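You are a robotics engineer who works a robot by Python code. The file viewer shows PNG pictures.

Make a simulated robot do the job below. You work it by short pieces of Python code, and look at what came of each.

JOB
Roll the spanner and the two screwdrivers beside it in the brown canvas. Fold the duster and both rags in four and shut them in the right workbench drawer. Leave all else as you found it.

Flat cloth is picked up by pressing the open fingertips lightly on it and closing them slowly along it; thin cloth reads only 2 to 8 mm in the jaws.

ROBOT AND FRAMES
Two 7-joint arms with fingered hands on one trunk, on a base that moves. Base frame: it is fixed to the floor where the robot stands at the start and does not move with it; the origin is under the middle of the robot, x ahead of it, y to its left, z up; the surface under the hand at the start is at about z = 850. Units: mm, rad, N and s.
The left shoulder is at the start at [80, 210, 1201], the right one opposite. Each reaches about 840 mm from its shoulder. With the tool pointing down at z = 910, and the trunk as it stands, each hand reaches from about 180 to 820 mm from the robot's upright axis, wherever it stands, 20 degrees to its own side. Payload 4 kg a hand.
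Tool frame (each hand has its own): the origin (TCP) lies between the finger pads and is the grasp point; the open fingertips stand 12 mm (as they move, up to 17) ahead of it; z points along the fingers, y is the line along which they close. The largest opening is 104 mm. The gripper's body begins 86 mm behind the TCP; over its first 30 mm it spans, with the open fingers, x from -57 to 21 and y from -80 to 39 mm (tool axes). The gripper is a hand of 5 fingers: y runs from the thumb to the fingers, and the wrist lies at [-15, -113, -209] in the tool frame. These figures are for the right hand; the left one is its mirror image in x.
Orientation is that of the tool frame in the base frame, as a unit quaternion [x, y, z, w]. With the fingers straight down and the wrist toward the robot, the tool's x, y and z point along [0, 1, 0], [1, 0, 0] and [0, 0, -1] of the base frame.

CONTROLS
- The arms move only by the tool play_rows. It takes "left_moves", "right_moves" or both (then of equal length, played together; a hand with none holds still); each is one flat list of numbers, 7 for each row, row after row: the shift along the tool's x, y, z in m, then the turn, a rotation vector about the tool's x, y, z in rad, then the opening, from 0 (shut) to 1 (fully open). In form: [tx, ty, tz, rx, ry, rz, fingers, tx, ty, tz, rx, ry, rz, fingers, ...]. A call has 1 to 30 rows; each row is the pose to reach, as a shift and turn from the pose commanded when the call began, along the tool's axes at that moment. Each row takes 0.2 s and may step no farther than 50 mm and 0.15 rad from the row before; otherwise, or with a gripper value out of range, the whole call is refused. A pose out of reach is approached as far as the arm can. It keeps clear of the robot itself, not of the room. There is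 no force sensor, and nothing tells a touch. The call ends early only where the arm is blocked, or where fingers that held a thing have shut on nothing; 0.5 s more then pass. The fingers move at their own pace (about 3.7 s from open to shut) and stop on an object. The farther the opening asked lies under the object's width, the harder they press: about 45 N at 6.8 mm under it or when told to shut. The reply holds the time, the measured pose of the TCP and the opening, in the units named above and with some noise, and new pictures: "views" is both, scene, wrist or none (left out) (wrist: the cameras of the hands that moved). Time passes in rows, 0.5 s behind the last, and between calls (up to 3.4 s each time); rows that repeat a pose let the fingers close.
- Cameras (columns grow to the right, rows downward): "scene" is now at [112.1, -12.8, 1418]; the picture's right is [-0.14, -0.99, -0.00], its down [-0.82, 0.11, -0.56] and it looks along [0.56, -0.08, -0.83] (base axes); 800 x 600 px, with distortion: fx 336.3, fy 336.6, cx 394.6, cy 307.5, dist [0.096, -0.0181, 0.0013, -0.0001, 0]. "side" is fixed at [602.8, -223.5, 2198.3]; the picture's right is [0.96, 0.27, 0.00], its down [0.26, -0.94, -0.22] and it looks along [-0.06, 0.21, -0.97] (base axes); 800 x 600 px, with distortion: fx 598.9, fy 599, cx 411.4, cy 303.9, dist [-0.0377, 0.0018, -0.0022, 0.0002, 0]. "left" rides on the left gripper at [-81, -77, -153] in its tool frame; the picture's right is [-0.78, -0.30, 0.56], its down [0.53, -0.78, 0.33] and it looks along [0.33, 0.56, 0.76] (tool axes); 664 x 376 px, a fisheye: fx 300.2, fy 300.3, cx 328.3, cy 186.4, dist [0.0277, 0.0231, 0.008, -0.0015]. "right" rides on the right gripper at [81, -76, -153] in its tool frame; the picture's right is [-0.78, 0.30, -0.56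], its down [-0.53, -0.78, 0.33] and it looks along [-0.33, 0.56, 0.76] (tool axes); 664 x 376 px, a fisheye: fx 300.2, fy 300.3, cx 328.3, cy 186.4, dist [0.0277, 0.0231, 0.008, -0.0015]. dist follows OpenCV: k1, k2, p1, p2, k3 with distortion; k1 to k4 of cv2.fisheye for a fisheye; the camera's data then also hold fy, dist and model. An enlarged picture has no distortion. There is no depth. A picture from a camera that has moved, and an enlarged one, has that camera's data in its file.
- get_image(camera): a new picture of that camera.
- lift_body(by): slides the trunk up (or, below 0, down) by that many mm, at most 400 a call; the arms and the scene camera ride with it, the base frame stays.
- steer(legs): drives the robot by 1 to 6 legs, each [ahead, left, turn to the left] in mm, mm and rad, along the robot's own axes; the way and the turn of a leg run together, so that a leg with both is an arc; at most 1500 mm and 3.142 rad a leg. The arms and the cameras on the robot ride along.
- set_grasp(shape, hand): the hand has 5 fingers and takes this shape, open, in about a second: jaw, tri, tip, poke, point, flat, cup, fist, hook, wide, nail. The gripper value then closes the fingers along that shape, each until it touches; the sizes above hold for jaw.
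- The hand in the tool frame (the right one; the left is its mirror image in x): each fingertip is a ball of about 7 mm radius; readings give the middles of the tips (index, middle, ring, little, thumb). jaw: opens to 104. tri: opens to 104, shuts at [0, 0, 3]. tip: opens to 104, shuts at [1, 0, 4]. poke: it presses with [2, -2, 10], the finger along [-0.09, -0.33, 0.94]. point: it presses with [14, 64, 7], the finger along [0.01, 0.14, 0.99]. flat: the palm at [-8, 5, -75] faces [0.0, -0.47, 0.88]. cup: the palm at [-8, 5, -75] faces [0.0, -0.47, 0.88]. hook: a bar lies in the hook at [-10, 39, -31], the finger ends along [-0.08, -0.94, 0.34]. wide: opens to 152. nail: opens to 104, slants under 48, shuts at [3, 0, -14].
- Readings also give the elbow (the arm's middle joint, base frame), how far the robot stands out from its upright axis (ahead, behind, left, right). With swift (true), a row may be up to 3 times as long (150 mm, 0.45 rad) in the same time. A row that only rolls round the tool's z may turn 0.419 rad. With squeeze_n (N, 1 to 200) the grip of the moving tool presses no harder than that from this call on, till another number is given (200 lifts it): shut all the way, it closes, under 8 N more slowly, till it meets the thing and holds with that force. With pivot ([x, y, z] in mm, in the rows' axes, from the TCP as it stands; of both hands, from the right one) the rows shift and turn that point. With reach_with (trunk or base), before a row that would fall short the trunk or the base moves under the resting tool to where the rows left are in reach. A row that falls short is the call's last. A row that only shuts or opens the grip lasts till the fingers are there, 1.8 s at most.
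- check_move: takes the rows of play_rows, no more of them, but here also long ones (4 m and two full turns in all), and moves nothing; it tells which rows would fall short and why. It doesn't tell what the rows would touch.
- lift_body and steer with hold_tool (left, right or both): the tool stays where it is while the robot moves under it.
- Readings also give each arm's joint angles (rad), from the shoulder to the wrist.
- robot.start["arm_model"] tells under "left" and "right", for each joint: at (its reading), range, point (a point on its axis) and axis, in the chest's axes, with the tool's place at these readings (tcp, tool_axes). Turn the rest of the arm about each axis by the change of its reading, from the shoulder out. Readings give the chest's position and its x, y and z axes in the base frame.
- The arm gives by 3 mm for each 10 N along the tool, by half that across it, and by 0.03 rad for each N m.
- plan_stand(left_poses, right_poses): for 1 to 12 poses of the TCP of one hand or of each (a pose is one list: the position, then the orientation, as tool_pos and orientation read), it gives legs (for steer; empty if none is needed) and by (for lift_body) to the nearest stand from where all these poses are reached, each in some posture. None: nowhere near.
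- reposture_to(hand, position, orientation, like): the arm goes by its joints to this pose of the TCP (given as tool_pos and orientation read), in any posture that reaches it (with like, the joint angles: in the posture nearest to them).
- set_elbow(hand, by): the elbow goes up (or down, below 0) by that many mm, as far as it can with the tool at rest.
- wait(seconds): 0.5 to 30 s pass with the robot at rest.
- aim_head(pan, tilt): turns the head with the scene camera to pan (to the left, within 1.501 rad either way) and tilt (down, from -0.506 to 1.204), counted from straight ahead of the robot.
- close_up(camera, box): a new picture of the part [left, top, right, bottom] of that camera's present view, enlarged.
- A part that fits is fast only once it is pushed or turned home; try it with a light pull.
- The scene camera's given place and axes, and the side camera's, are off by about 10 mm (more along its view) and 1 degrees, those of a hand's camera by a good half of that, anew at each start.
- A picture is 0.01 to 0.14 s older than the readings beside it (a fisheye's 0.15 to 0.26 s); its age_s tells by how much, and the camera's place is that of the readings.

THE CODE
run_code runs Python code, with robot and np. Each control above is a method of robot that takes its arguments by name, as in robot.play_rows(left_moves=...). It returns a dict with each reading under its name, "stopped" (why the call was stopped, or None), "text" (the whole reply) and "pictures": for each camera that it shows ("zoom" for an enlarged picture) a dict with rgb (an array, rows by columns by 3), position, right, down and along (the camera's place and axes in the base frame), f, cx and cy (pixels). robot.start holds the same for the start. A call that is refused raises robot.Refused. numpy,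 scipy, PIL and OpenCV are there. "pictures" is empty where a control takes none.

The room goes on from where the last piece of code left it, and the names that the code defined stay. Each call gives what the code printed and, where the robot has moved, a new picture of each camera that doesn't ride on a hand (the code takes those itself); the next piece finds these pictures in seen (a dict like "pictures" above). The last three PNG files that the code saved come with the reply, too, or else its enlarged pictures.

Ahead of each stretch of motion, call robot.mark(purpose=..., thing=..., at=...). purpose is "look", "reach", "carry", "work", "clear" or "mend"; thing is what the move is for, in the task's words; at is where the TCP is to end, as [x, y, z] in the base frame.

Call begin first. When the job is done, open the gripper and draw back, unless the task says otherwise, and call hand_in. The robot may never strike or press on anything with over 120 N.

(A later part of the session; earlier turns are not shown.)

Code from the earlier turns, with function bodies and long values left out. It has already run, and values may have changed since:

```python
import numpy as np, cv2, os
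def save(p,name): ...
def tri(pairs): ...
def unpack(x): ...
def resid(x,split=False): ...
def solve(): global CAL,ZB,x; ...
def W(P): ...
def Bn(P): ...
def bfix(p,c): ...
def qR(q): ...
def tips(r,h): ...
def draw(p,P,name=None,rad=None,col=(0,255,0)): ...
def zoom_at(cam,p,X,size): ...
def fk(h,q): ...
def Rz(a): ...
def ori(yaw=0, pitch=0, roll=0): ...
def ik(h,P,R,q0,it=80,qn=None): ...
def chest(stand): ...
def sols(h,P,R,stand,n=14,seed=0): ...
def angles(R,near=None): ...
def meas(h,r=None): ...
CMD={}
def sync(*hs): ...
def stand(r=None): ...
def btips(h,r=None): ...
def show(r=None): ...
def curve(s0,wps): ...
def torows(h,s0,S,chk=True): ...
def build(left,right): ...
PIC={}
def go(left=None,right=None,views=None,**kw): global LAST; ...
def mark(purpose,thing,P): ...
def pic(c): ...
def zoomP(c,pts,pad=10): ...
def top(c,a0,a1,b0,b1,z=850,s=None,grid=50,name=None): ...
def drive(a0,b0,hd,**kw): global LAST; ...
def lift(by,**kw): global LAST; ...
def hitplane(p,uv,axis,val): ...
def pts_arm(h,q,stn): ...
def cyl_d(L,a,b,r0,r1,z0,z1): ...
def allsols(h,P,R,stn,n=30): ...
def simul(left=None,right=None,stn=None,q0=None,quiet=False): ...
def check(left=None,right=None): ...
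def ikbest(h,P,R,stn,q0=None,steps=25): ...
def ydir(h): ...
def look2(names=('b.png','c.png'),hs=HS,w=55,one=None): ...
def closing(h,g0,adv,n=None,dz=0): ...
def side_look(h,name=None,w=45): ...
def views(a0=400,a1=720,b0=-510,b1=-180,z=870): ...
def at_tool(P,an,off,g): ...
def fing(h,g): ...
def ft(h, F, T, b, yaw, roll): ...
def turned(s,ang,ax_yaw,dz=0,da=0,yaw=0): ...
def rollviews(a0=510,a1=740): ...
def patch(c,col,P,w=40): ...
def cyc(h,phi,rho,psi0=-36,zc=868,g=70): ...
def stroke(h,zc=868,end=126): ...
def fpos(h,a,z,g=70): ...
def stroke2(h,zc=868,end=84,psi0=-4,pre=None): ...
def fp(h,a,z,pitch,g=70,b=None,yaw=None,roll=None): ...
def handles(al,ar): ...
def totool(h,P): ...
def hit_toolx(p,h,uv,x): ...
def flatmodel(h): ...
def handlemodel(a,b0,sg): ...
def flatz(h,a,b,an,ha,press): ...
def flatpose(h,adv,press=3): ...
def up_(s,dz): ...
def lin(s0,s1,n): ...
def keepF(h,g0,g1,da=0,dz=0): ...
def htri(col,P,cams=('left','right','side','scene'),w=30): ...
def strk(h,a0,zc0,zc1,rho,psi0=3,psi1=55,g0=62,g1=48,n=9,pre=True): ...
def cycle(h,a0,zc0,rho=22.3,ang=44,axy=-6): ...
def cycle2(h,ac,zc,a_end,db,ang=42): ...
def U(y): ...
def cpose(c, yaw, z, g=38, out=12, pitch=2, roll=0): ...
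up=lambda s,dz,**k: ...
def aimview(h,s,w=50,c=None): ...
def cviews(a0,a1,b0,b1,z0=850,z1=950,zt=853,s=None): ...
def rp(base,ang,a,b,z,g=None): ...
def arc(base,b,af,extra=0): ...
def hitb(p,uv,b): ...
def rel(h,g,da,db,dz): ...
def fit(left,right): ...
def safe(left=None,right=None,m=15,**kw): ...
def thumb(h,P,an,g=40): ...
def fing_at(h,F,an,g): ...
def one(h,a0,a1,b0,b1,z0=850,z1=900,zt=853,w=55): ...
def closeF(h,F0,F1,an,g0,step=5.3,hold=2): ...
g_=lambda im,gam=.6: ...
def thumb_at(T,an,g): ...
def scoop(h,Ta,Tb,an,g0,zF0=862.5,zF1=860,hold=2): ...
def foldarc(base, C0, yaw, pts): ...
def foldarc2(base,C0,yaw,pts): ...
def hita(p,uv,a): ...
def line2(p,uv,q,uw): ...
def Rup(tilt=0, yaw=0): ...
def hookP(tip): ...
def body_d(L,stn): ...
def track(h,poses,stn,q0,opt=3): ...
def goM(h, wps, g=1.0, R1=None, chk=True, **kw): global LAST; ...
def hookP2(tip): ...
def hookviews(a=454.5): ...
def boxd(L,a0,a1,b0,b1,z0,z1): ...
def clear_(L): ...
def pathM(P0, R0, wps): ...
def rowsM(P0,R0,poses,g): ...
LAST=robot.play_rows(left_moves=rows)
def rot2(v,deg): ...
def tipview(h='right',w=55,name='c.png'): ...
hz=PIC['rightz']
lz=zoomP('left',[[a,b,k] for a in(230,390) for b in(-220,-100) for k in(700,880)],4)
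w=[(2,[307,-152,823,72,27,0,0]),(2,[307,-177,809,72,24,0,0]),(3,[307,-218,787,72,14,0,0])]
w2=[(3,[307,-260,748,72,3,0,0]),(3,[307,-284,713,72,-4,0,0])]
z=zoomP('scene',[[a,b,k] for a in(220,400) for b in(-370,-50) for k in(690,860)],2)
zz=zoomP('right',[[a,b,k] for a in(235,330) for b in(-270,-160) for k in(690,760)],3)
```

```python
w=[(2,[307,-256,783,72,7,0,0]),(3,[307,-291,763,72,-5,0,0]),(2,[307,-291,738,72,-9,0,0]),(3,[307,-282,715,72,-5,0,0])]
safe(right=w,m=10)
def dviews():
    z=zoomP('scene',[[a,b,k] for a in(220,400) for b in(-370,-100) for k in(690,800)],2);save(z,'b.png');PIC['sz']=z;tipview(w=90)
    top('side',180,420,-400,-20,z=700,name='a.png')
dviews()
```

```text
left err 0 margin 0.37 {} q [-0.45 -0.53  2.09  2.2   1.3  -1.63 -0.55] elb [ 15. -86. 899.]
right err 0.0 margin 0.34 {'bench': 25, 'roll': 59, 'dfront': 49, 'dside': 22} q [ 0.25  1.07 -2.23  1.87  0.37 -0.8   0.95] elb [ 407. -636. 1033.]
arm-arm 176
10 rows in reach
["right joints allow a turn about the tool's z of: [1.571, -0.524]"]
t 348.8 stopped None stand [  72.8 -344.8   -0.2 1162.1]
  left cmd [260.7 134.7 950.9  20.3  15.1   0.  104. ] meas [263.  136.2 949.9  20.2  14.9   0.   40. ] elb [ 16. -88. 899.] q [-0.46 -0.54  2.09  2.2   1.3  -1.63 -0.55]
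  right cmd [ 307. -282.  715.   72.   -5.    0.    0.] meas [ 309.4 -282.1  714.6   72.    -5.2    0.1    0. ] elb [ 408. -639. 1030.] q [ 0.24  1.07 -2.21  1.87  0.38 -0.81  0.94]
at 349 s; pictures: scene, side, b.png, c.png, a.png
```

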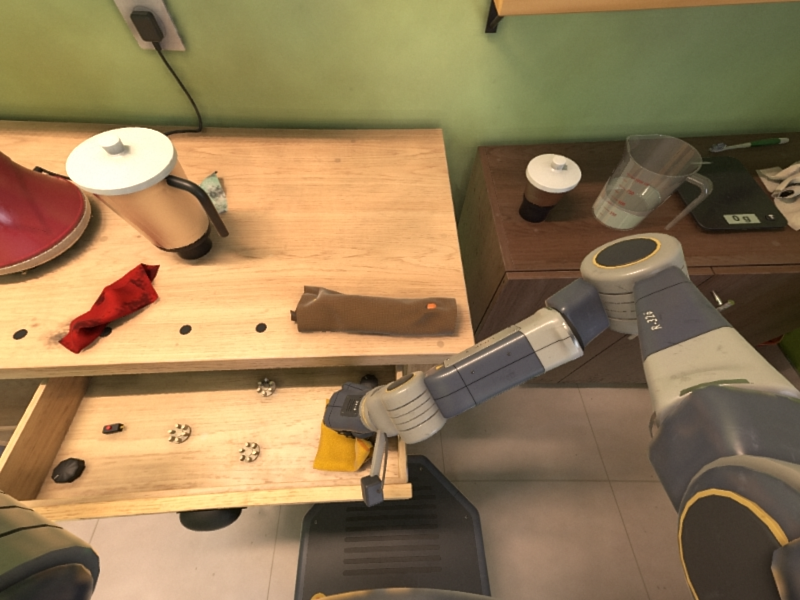

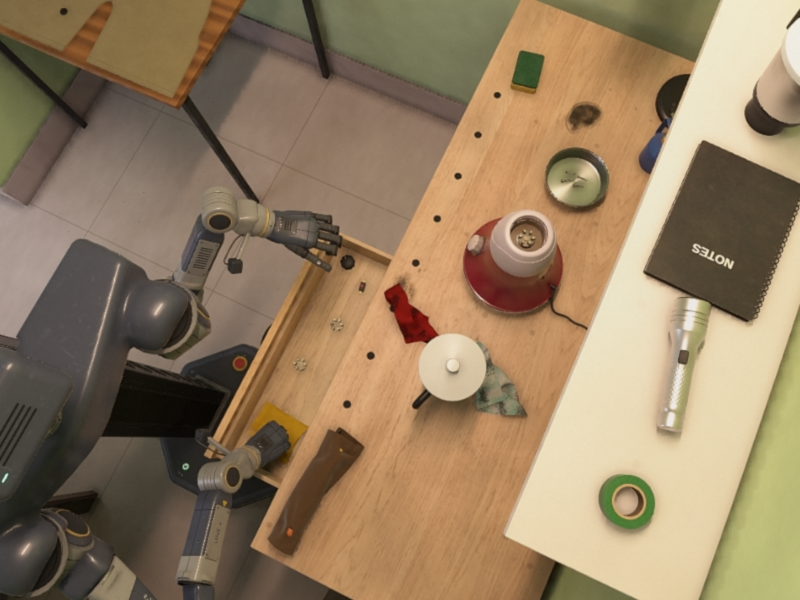

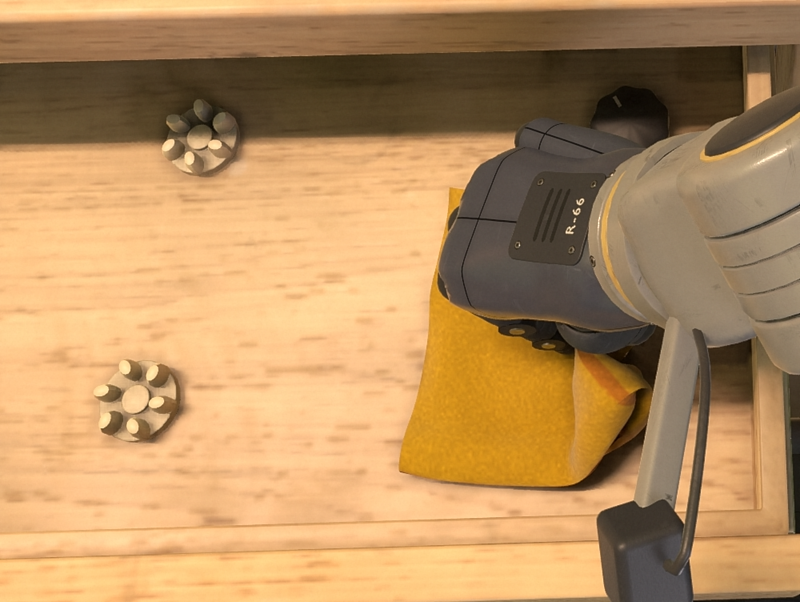

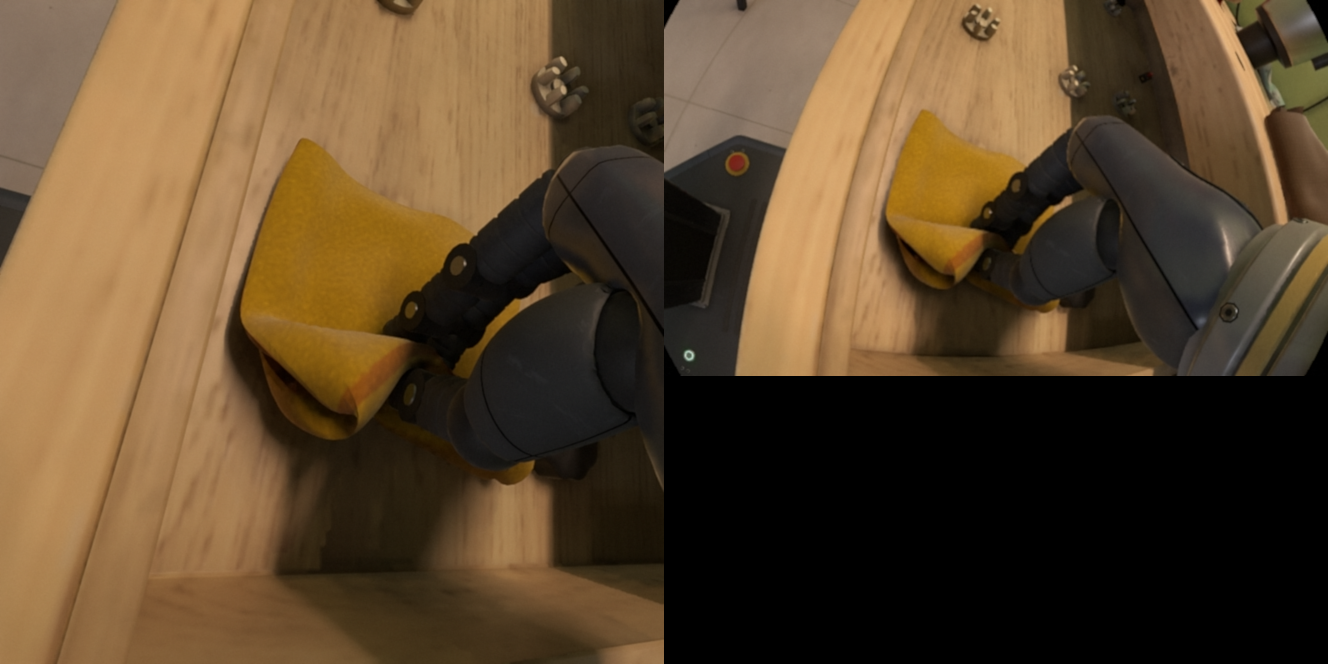

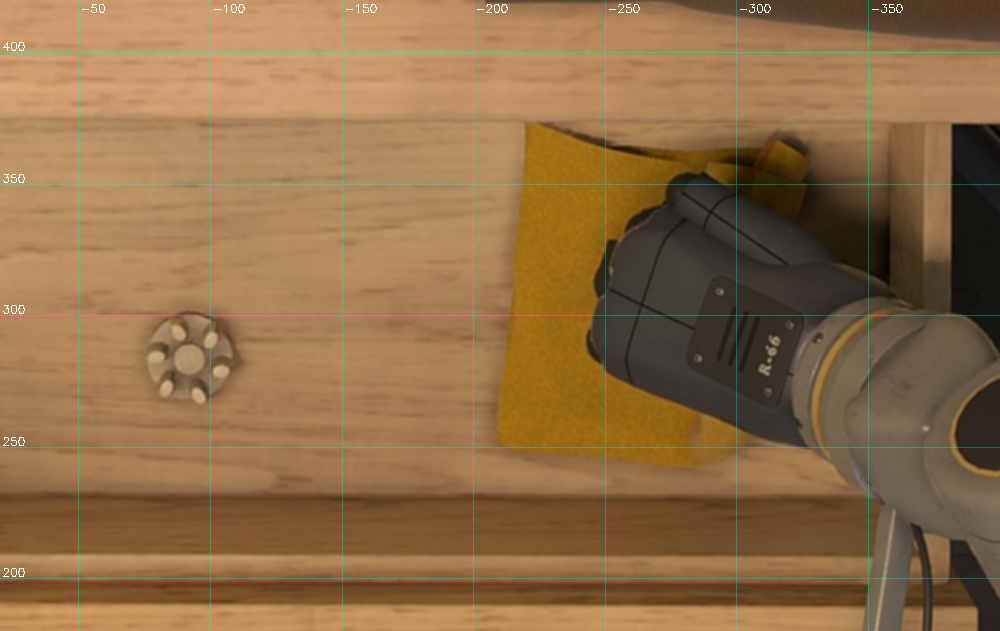

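```python
w=[(2,[307,-271,708,72,3,0,0]),(3,[306,-248,707,73,12,0,0]),(3,[305,-228,707,74,19,0,0])]
safe(right=w,m=8)
print(btips('right').round(1))
dviews()
```

```text
left err 0 margin 0.37 {} q [-0.46 -0.54  2.09  2.2   1.3  -1.63 -0.55] elb [ 14. -85. 899.]
right err 0.0 margin 0.22 {'bench': 33, 'roll': 73, 'dfront': 11, 'dside': 10} q [ 0.61  0.73 -2.34  1.75 -0.32 -0.44  1.03] elb [ 315. -687.  950.]
arm-arm 212
8 rows in reach
["right joints allow a turn about the tool's z of: [4.363, -5.236]"]
t 350.8 stopped None stand [  72.3 -345.3   -0.2 1163.1]
  left cmd [260.7 134.7 950.9  20.3  15.1   0.  104. ] meas [262.7 135.7 950.1  20.2  15.   -0.   40. ] elb [ 16. -89. 899.] q [-0.45 -0.53  2.09  2.2   1.3  -1.63 -0.55]
  right cmd [ 305. -228.  707.   74.   19.    0.    0.] meas [ 306.2 -228.5  709.6   74.    18.9    0.2    0. ] elb [ 319. -688.  951.] q [ 0.59  0.74 -2.33  1.76 -0.31 -0.44  1.03]
[[ 297.5 -225.7  706.6]
 [ 314.  -231.   705.1]
 [ 323.1 -260.4  769.3]
 [ 334.2 -266.1  773.3]
 [ 303.1 -241.7  702.5]]
at 351 s; pictures: scene, side, b.png, c.png, a.png
```

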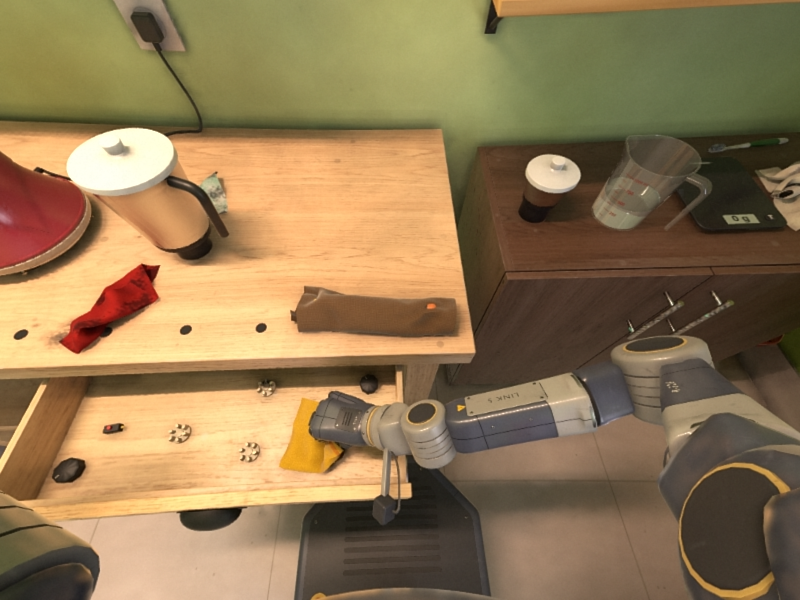

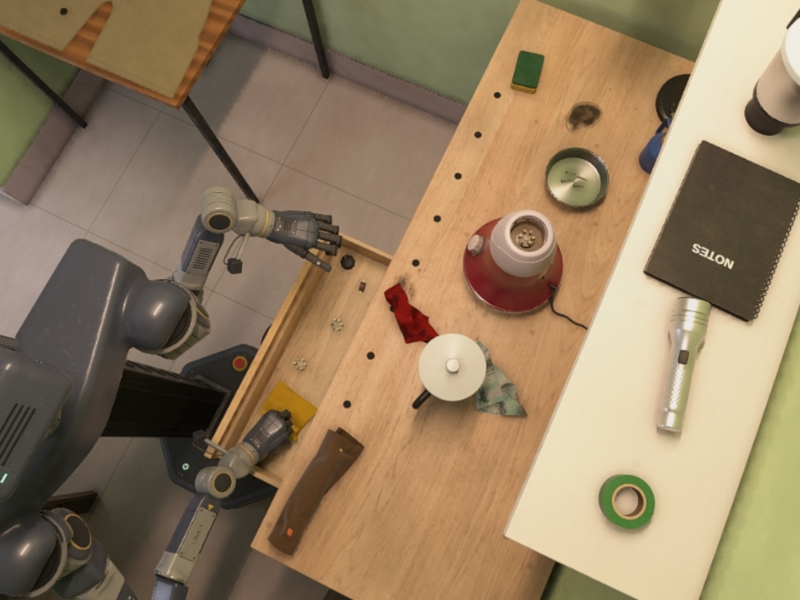

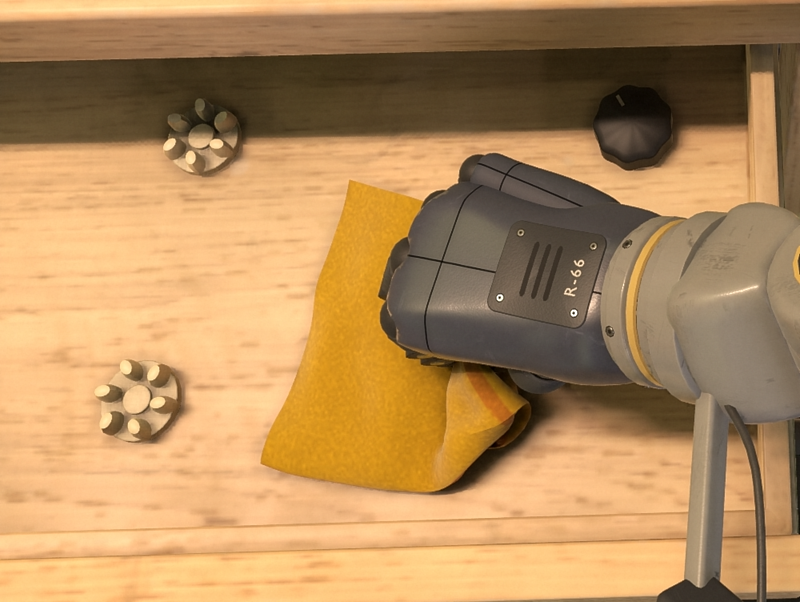

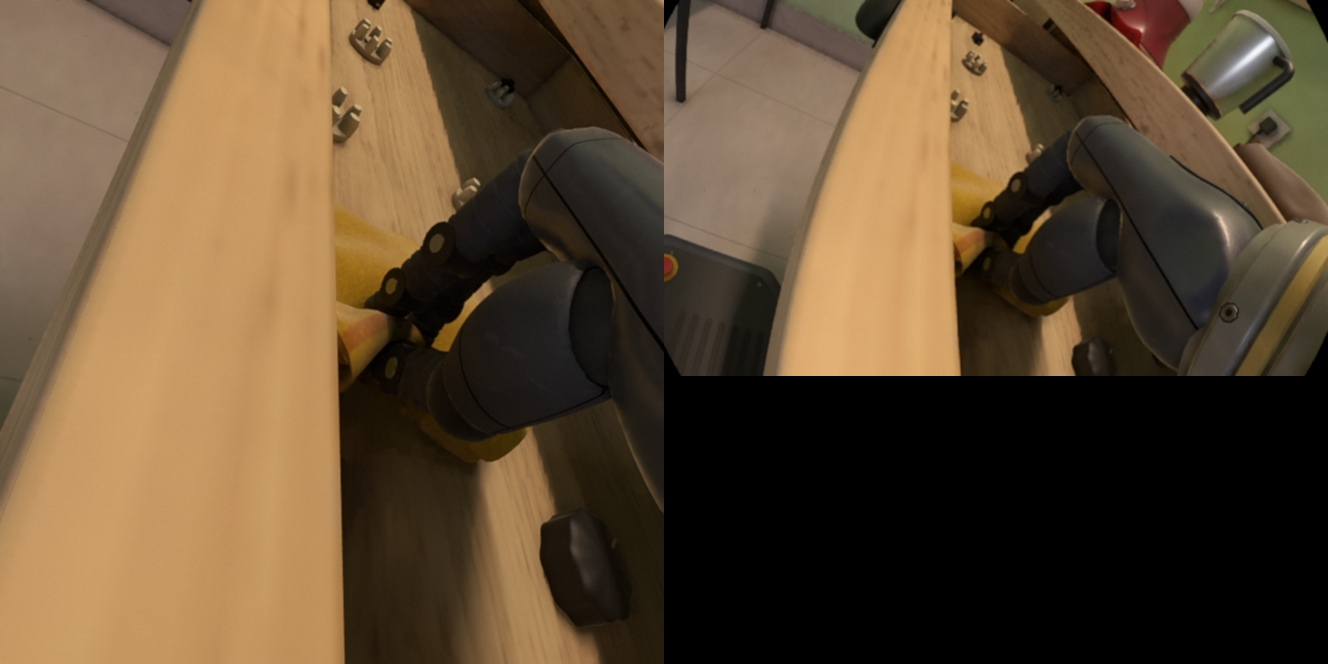

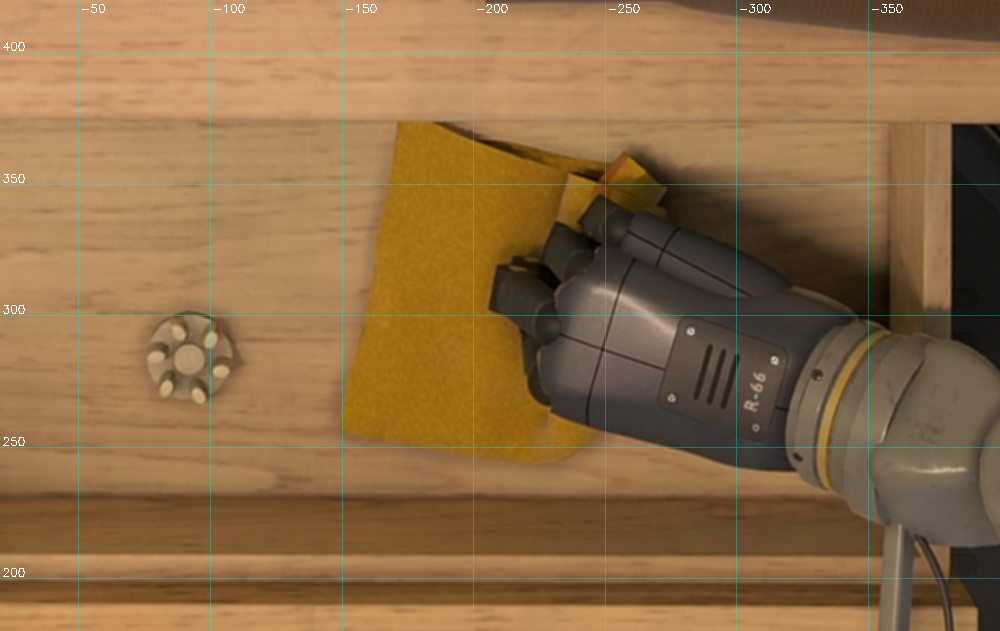

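```python
w=[(4,[305,-236,712,74,13,0,20]),(3,[304,-261,716,74,-1,0,20]),(3,[303,-283,724,74,-12,0,18]),(3,[303,-284,790,74,-5,0,18]),(3,[300,-275,880,76,10,0,24])]
mark('clear','duster',w[-1][1])
safe(right=w,m=8)
dviews()
```

```text
left err 0 margin 0.37 {} q [-0.45 -0.53  2.09  2.2   1.3  -1.63 -0.55] elb [ 15. -86. 899.]
right err 0.0 margin 0.23 {'bench': 29, 'roll': 61, 'dfront': 13, 'dside': 13} q [ 0.41  1.35 -2.01  2.3   0.46 -0.81  0.96] elb [ 412. -689. 1106.]
arm-arm 177
16 rows in reach
["right joints allow a turn about the tool's z of: [1.047, -0.524]"]
t 354.9 stopped None stand [  72.8 -345.2   -0.2 1162.6]
  left cmd [260.7 134.7 950.9  20.3  15.1   0.  104. ] meas [263.1 135.9 950.1  20.2  15.    0.1  40. ] elb [ 16. -88. 899.] q [-0.46 -0.53  2.09  2.2   1.3  -1.63 -0.55]
  right cmd [ 300. -275.  880.   76.   10.    0.   24.] meas [ 301.4 -274.4  878.4   76.1    9.9    0.    24. ] elb [ 412. -690. 1101.] q [ 0.4   1.34 -2.    2.3   0.46 -0.82  0.95]
at 355 s; pictures: scene, side, b.png, c.png, a.png
```

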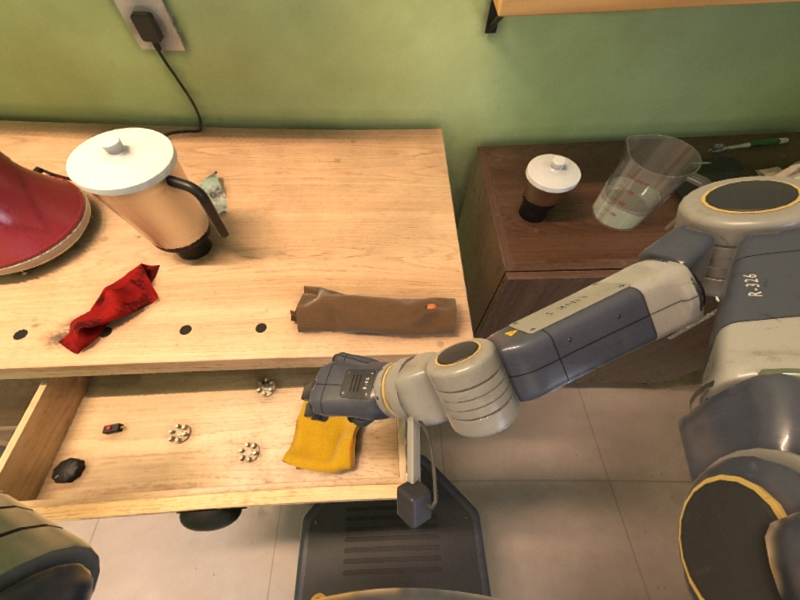

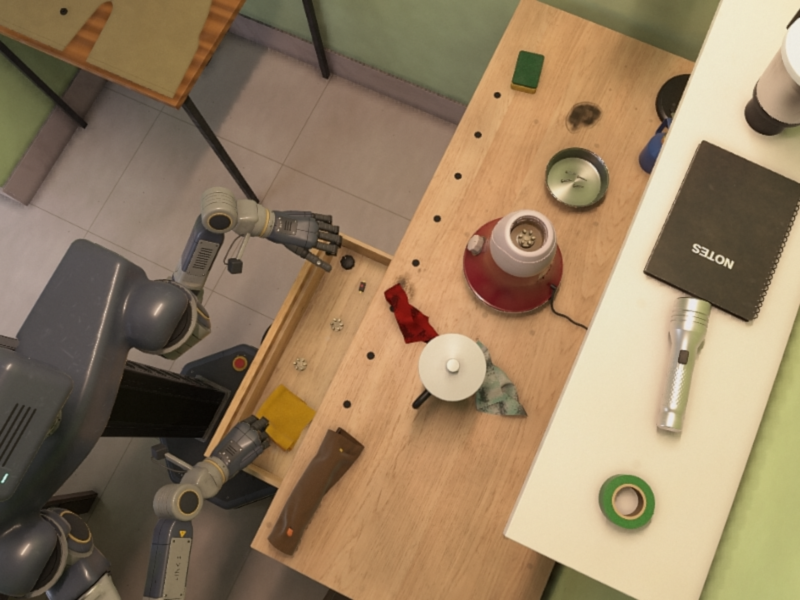

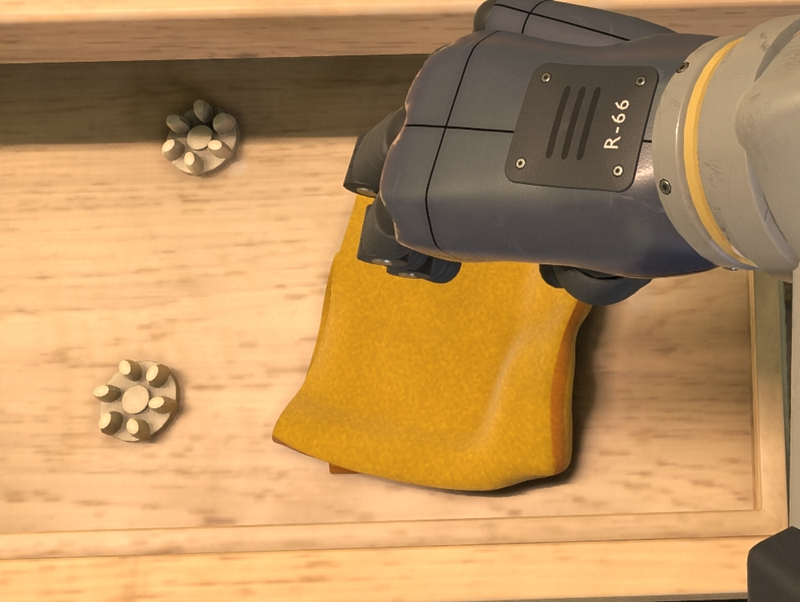

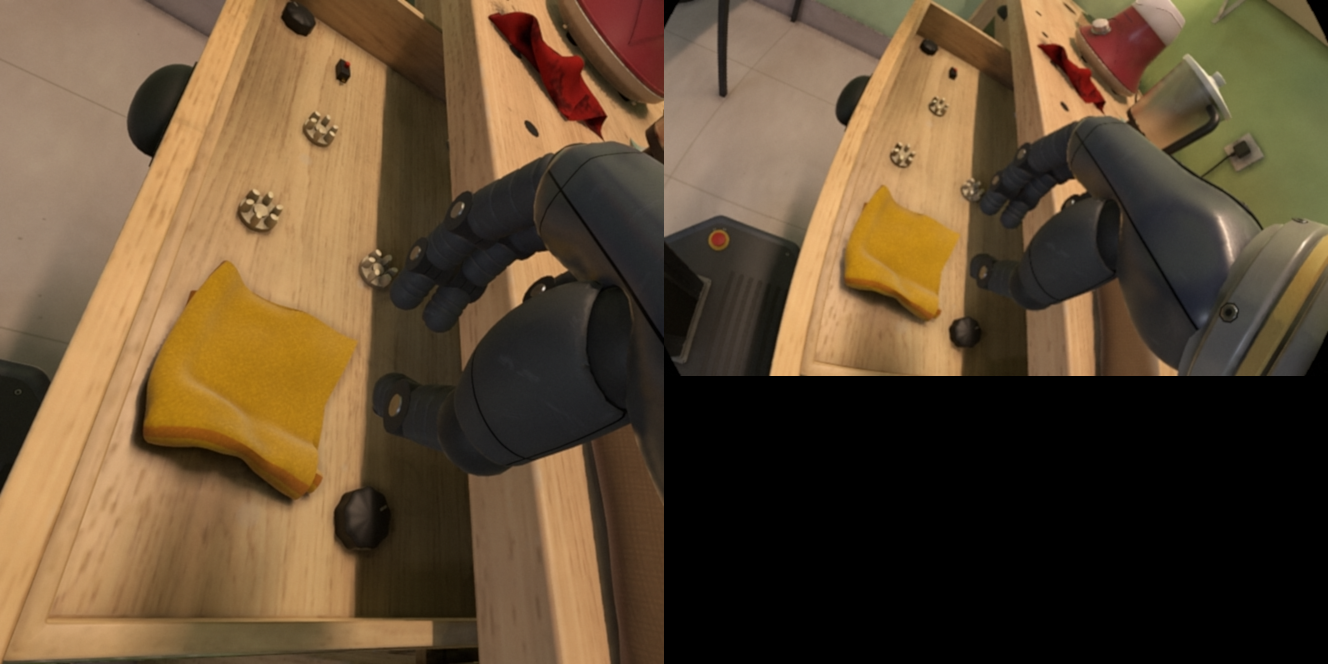

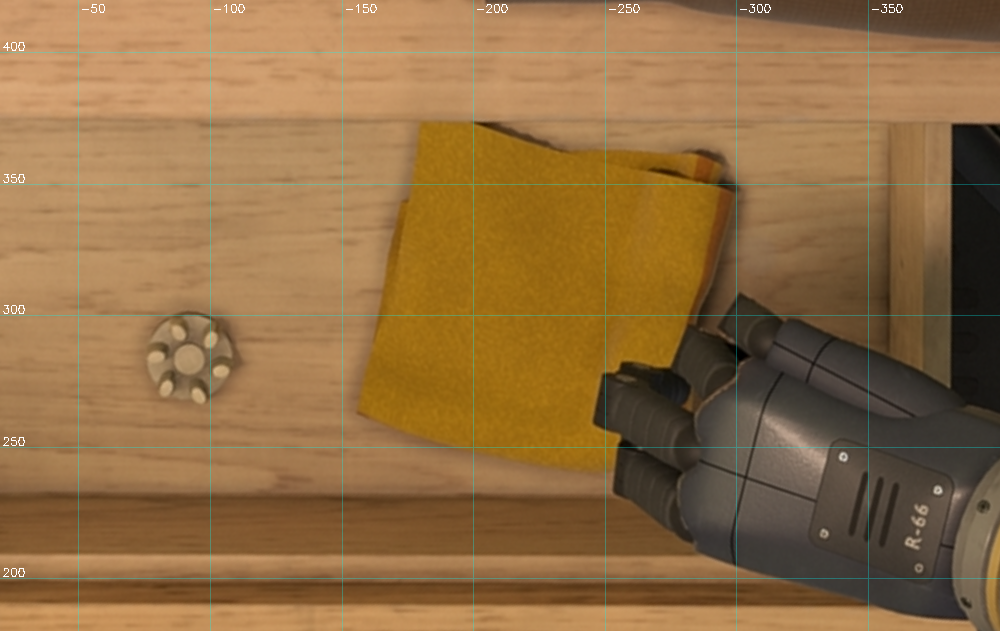

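```python
box=[[a,b,k] for a in(410,600) for b in(30,190) for k in(850,890)]
zs=zoomP('scene',box,2);save(zs,'a.png')
zl=zoomP('left',box,2);zl['rgb']=np.clip(zl['rgb'].astype(float)*1.5,0,255).astype(np.uint8);save(zl,'b.png')
zr=zoomP('right',box,2);zr['rgb']=np.clip(zr['rgb'].astype(float)*1.5,0,255).astype(np.uint8);save(zr,'c.png')
print(zs['position'],zl['position'],zr['position'])
```

```text
[ 188.8  -345.67 1369.52] [ 179.96   18.89 1081.88] [ 200.41 -356.09 1008.67]
at 355 s; pictures: a.png, b.png, c.png
```

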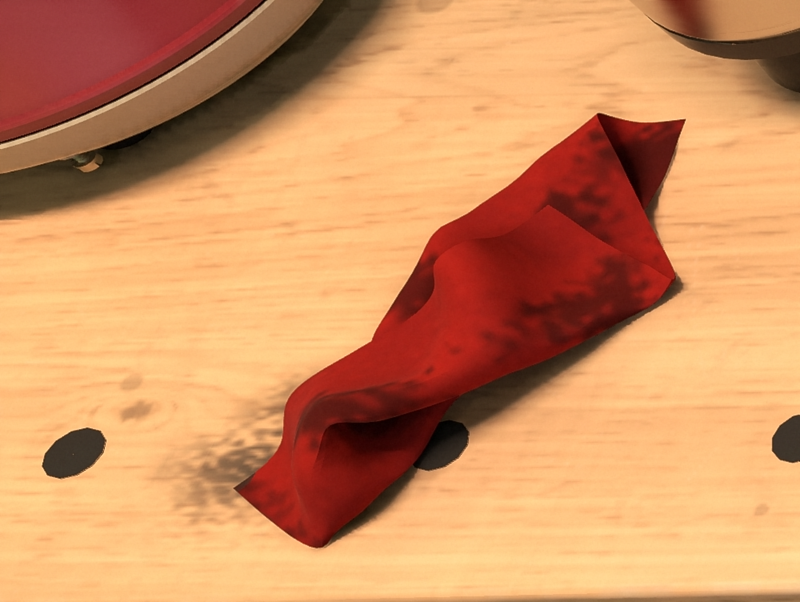

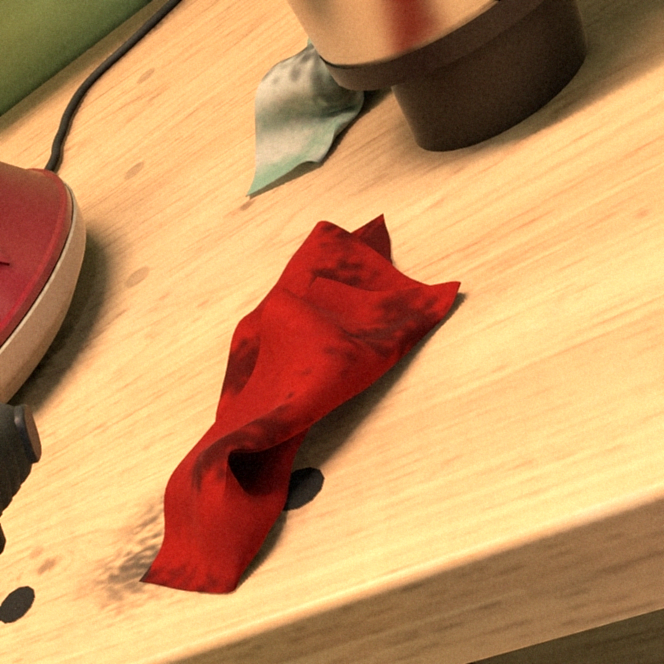

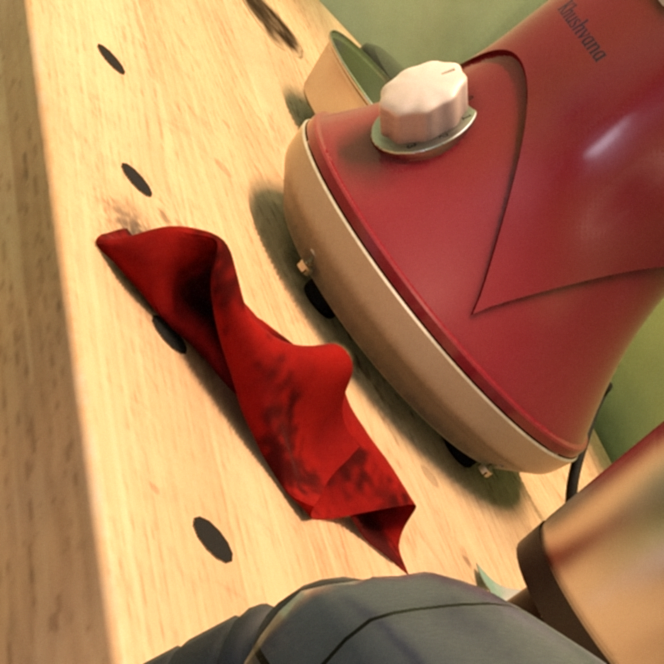

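```python
for n,a,b,c in [('B',(235,488),(140,580),None),('foldB',(318,547),(235,591),(97,242)),('A',(549,206),(314,279),(362,448)),('foldR',(675,279),(460,283),(311,518)),('farfold',(599,114),(322,222),(414,506)),('C',(685,120),(383,214),(407,572)),('bump',(445,250),(275,290),(345,348)),('tent',(322,400),(222,445),(220,240))]:
    print(n,tri([(p,u) for p,u in((zs,a),(zl,b),(zr,c)) if u]))
```

```text
B (array([440. , 169.4, 849.1]), [0.3, 0.3])
foldB (array([417.2, 132.3, 849.6]), [0.4, 0.3, 0.4])
A (array([539. ,  89.3, 866.9]), [1.1, 0.7, 0.8])
foldR (array([517.1,  46.5, 851.3]), [1.0, 1.0, 0.9])
farfold (array([578.9,  86.1, 864.2]), [1.0, 0.3, 1.1])
C (array([588.1,  66.7, 848.8]), [0.5, 0.3, 0.6])
bump (array([504.7,  96.1, 889.7]), [0.6, 1.3, 1.8])
tent (array([451.1, 121.4, 881.5]), [3.0, 1.1, 3.2])
at 355 s; pictures: none, as the robot has not moved
```

```python
qL=np.array(LAST['left_joint angles'])
for st in (stand(),(70,-200,0,1163),(20,-200,0,1163),(70,-100,0,1163),(20,-345,0,1163)):
    print(np.round(st))
    for nm,P,an in [('scoop',[425,157,835],(-25,33,0)),('scoop2',[425,157,835],(-10,33,0)),('lift',[420,120,1100],(-25,45,0)),('mid',[520,-250,1100],(-50,35,0)),('lay0',[720,-470,1040],(-60,25,0)),('lay1',[600,-355,870],(-60,35,0))]:
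        r=sols('left',P,ori(*an),st,n=10)
        print('  ',nm,[(x[0],x[1].tolist(),x[2].tolist()) for x in r[:1]])
```

```text
[  73. -345.   -0. 1163.]
   scoop [(0.34, [-1.23, -0.58, 2.23, 1.29, 1.67, -1.52, -1.46], [85.0, 6.0, 905.0])]
   scoop2 [(0.64, [-0.92, -0.5, 1.93, 1.51, 1.62, -1.24, -1.31], [53.0, -35.0, 896.0])]
   lift [(0.14, [-1.11, -1.01, 2.2, 1.68, 2.18, -1.32, -0.91], [27.0, 80.0, 992.0])]
   mid [(0.09, [-0.86, 2.06, 1.64, 2.14, -0.87, -1.91, -2.04], [307.0, -347.0, 1305.0])]
   lay0 [(0.67, [-0.59, 1.21, 0.62, 0.96, 0.23, -1.34, -0.91], [372.0, -298.0, 1041.0])]
   lay1 [(0.63, [-0.81, 0.48, 1.02, 1.54, 0.78, -1.38, -1.27], [228.0, -240.0, 892.0])]
[  70 -200    0 1163]
   scoop [(0.22, [-0.76, -0.93, 1.15, 1.81, 2.09, -0.78, -1.48], [-42.0, 168.0, 989.0])]
   scoop2 [(0.23, [-0.58, -0.92, 0.96, 1.96, 1.9, -0.48, -1.3], [-66.0, 133.0, 990.0])]
   lift [(0.1, [0.92, 0.51, 0.37, 2.22, 1.54, -1.91, -0.44], [233.0, 111.0, 892.0])]
   mid [(0.44, [-1.41, 1.72, 1.47, 2.09, -0.5, -1.57, -1.56], [177.0, -284.0, 1207.0])]
   lay0 [(0.38, [-0.7, 1.45, 0.76, 0.41, -0.05, -0.9, -0.82], [365.0, -190.0, 1113.0])]
   lay1 [(0.92, [-0.95, 0.54, 0.75, 1.36, 0.66, -0.98, -1.08], [220.0, -112.0, 899.0])]
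[  20 -200    0 1163]
   scoop [(0.44, [-1.15, -0.11, 2.13, 1.74, 1.28, -1.48, -1.3], [74.0, 25.0, 864.0])]
   scoop2 [(0.31, [-0.8, -0.84, 1.07, 1.9, 1.67, -0.43, -1.05], [-75.0, 163.0, 969.0])]
   lift [(0.1, [0.59, 0.58, 0.54, 2.15, 1.29, -1.91, -0.53], [229.0, 87.0, 903.0])]
   mid [(0.45, [-1.26, 1.72, 1.5, 1.91, -0.48, -1.54, -1.55], [170.0, -277.0, 1205.0])]
   lay0 []
   lay1 [(1.04, [-0.78, 0.68, 0.67, 1.15, 0.68, -0.97, -1.17], [214.0, -121.0, 919.0])]
[  70 -100    0 1163]
   scoop [(0.2, [-0.7, -0.95, 0.82, 2.05, 1.89, -0.46, -1.37], [-54.0, 263.0, 1000.0])]
   scoop2 [(0.12, [-0.71, -1.03, 0.59, 2.16, -0.02, -0.05, 0.55], [-62.0, 276.0, 1023.0])]
   lift []
   mid [(0.56, [-1.29, 0.96, 0.8, 1.91, -0.09, -1.45, -0.62], [201.0, -122.0, 981.0])]
   lay0 []
   lay1 [(1.0, [-0.87, 0.65, 0.39, 1.11, 0.61, -0.7, -0.89], [249.0, -21.0, 913.0])]
[  20 -345    0 1163]
   scoop [(0.47, [-1.33, -0.68, 2.1, 1.22, 1.78, -1.33, -1.45], [39.0, 39.0, 923.0])]
   scoop2 [(0.41, [-1.22, -0.46, 2.15, 1.45, 1.51, -1.19, -1.26], [40.0, -24.0, 889.0])]
   lift [(0.21, [-1.36, -0.94, 2.36, 1.63, 1.99, -1.32, -0.84], [34.0, 93.0, 975.0])]
   mid [(0.14, [-0.78, 2.03, 1.72, 1.94, -0.81, -1.82, -1.97], [273.0, -336.0, 1299.0])]
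   lay0 [(0.54, [-0.51, 1.41, 0.85, 0.57, 0.05, -1.18, -1.06], [347.0, -289.0, 1102.0])]
   lay1 [(0.64, [-0.64, 0.64, 0.92, 1.32, 0.71, -1.37, -1.34], [224.0, -247.0, 915.0])]
at 355 s; pictures: none, as the robot has not moved
```

```python
anL=(-18,33,0);F=[459,143]
mark('reach','red rag',fing_at('left',F+[857],anL,82))
LAST=robot.set_grasp(shape='tri',hand='left');CMD['left'][6]=104
wl=[(5,fing_at('left',[410,150,965],(-5,28,0),92)),(5,fing_at('left',F+[905],anL,82))]
wr=[(5,[390,-410,985,74,20,0,45]),(5,[550,-600,965,70,22,0,66])]
safe(wl,wr,m=10)
def rviews(h,a0,a1,b0,b1,z1=890,w=70):
    one(h,a0,a1,b0,b1,z1=z1,w=w)
rviews('left',380,620,10,220)
```

```text
left err 0.0 margin 0.4 {'bench': 72, 'dfront': 119, 'dside': 102} q [-1.05 -0.61  2.08  1.51  1.7  -1.4  -1.26] elb [ 55.  -1. 910.]
right err 0.0 margin 0.05 {'bench': 101, 'roll': 85, 'dfront': 113, 'dside': 111} q [ 1.14  1.93 -2.21  1.46  0.17  0.97  1.25] elb [ 251. -812. 1280.]
arm-arm 197
12 rows in reach
["left joints allow a turn about the tool's z of: [2.269, -3.491]", "right joints allow a turn about the tool's z of: [0.873, -2.094]"]
t 359.8 stopped None stand [  73.2 -345.8   -0.2 1162.7]
  left cmd [417.7 153.8 881.9 -18.   33.    0.   82. ] meas [419.9 154.  880.6 -18.   33.1  -0.   81. ] elb [ 56.  -2. 911.] q [-1.05 -0.61  2.08  1.5   1.71 -1.4  -1.27]
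  right cmd [ 550. -600.  965.   70.   22.    0.   66.] meas [ 551.2 -599.9  963.5   70.3   22.     0.2   64.5] elb [ 210. -839. 1078.] q [ 1.29  1.29 -1.43  1.47  2.22 -1.22 -1.21]
at 360 s; pictures: scene, side, a.png, b.png, c.png
```

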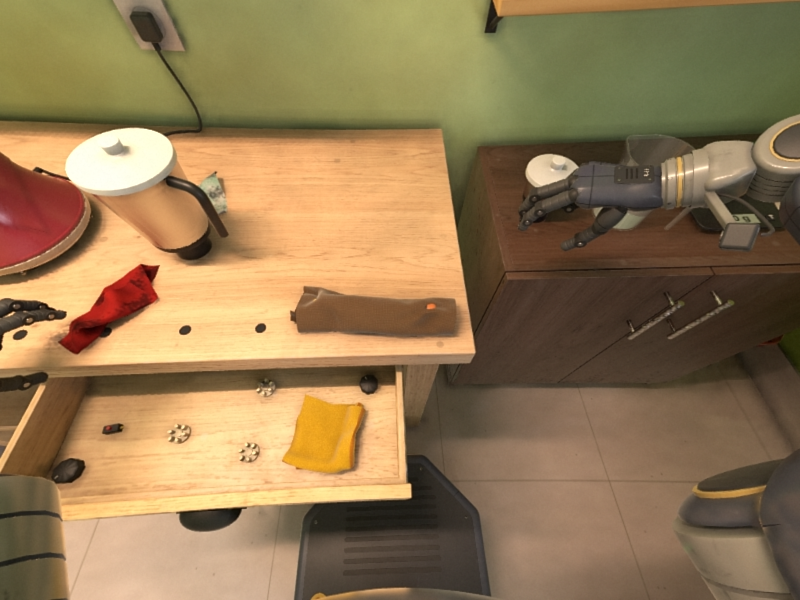

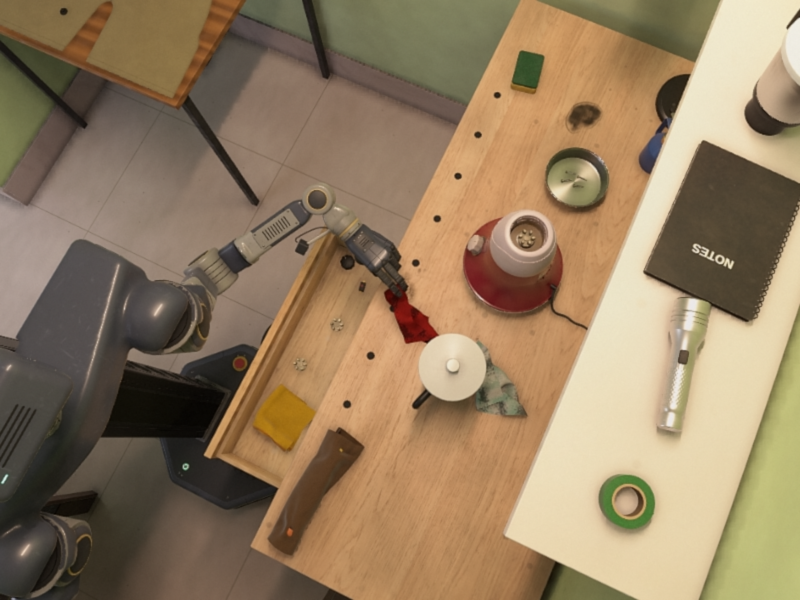

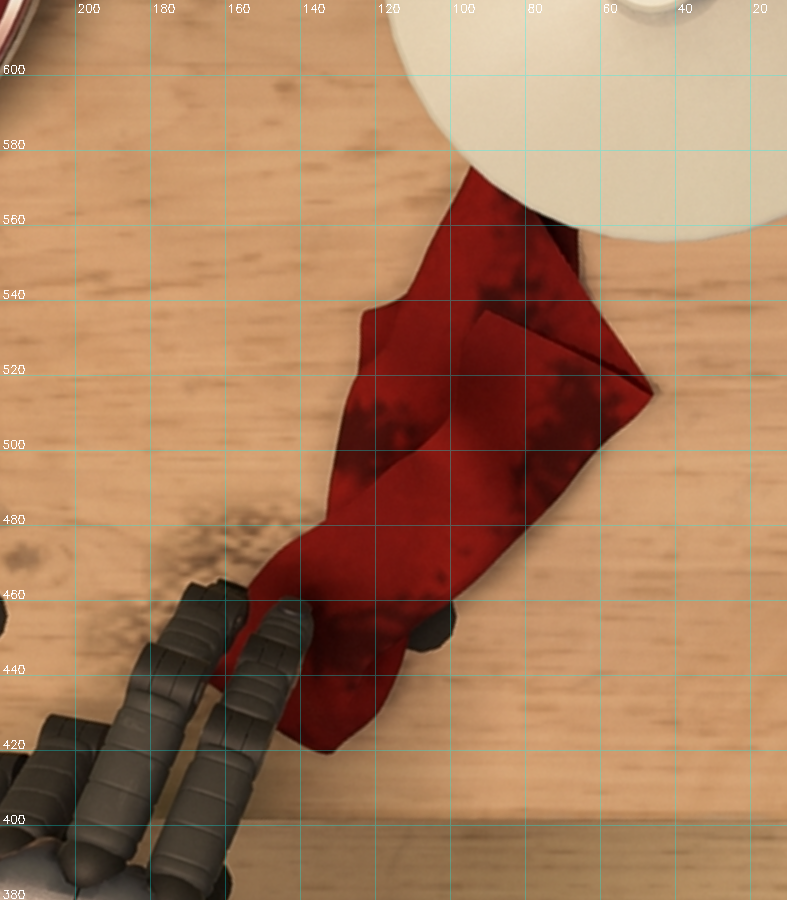

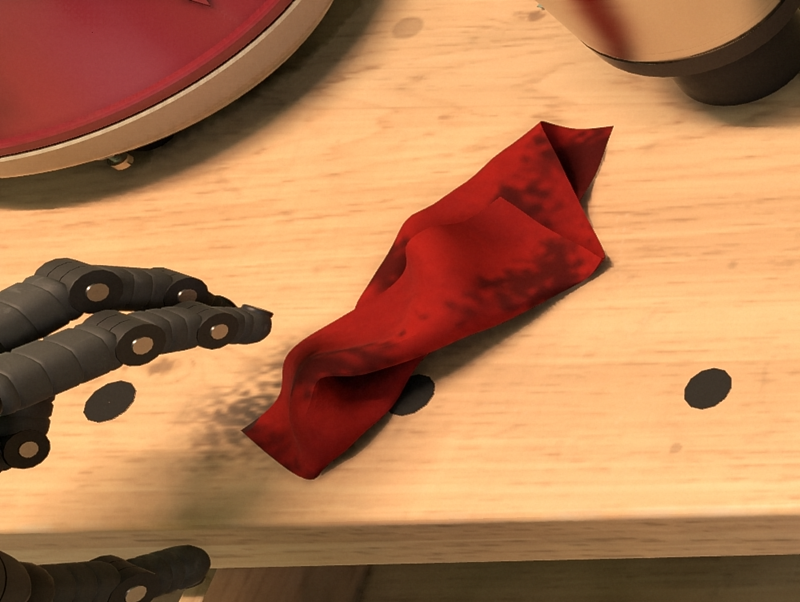

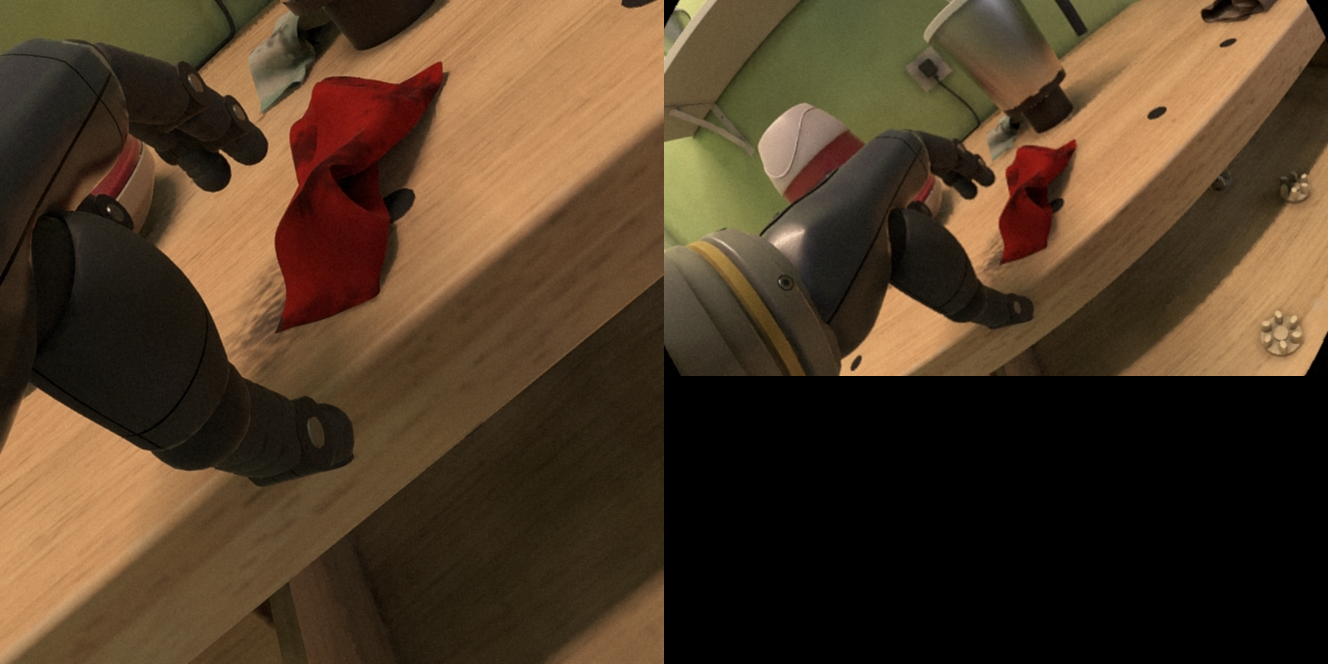

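```python
F=[454,143]
safe(left=[(3,fing_at('left',F+[868],anL,82)),(2,fing_at('left',F+[857],anL,82))],m=5)
print(btips('left').round(1))
rviews('left',380,620,10,220)
```

```text
left err 0.0 margin 0.5 {'bench': 24, 'dfront': 93, 'dside': 68} q [-1.02 -0.54  2.05  1.41  1.67 -1.4  -1.4 ] elb [ 60. -19. 900.]
right err 0 margin 0.58 {} q [ 1.29  1.29 -1.43  1.47  2.22 -1.22 -1.21] elb [ 211. -837. 1079.]
arm-arm 309
5 rows in reach
["left joints allow a turn about the tool's z of: [2.094, -3.665]"]
t 361.1 stopped None stand [  72.9 -346.1   -0.1 1162.8]
  left cmd [412.7 153.8 833.9 -18.   33.    0.   82. ] meas [414.  154.3 833.8 -18.1  33.2   0.1  82.6] elb [ 59. -18. 902.] q [-1.02 -0.55  2.04  1.4   1.69 -1.4  -1.41]
  right cmd [ 550. -600.  965.   70.   22.    0.   66.] meas [ 552.  -600.   964.1   69.8   21.9    0.2   64.5] elb [ 210. -839. 1079.] q [ 1.29  1.3  -1.43  1.47  2.22 -1.22 -1.2 ]
[[452.4 133.5 857. ]
 [456.9 149.4 855.7]
 [386.4 190.1 876.5]
 [387.  201.7 881.4]
 [377.  166.6 804.2]]
at 361 s; pictures: scene, side, a.png, b.png, c.png
```

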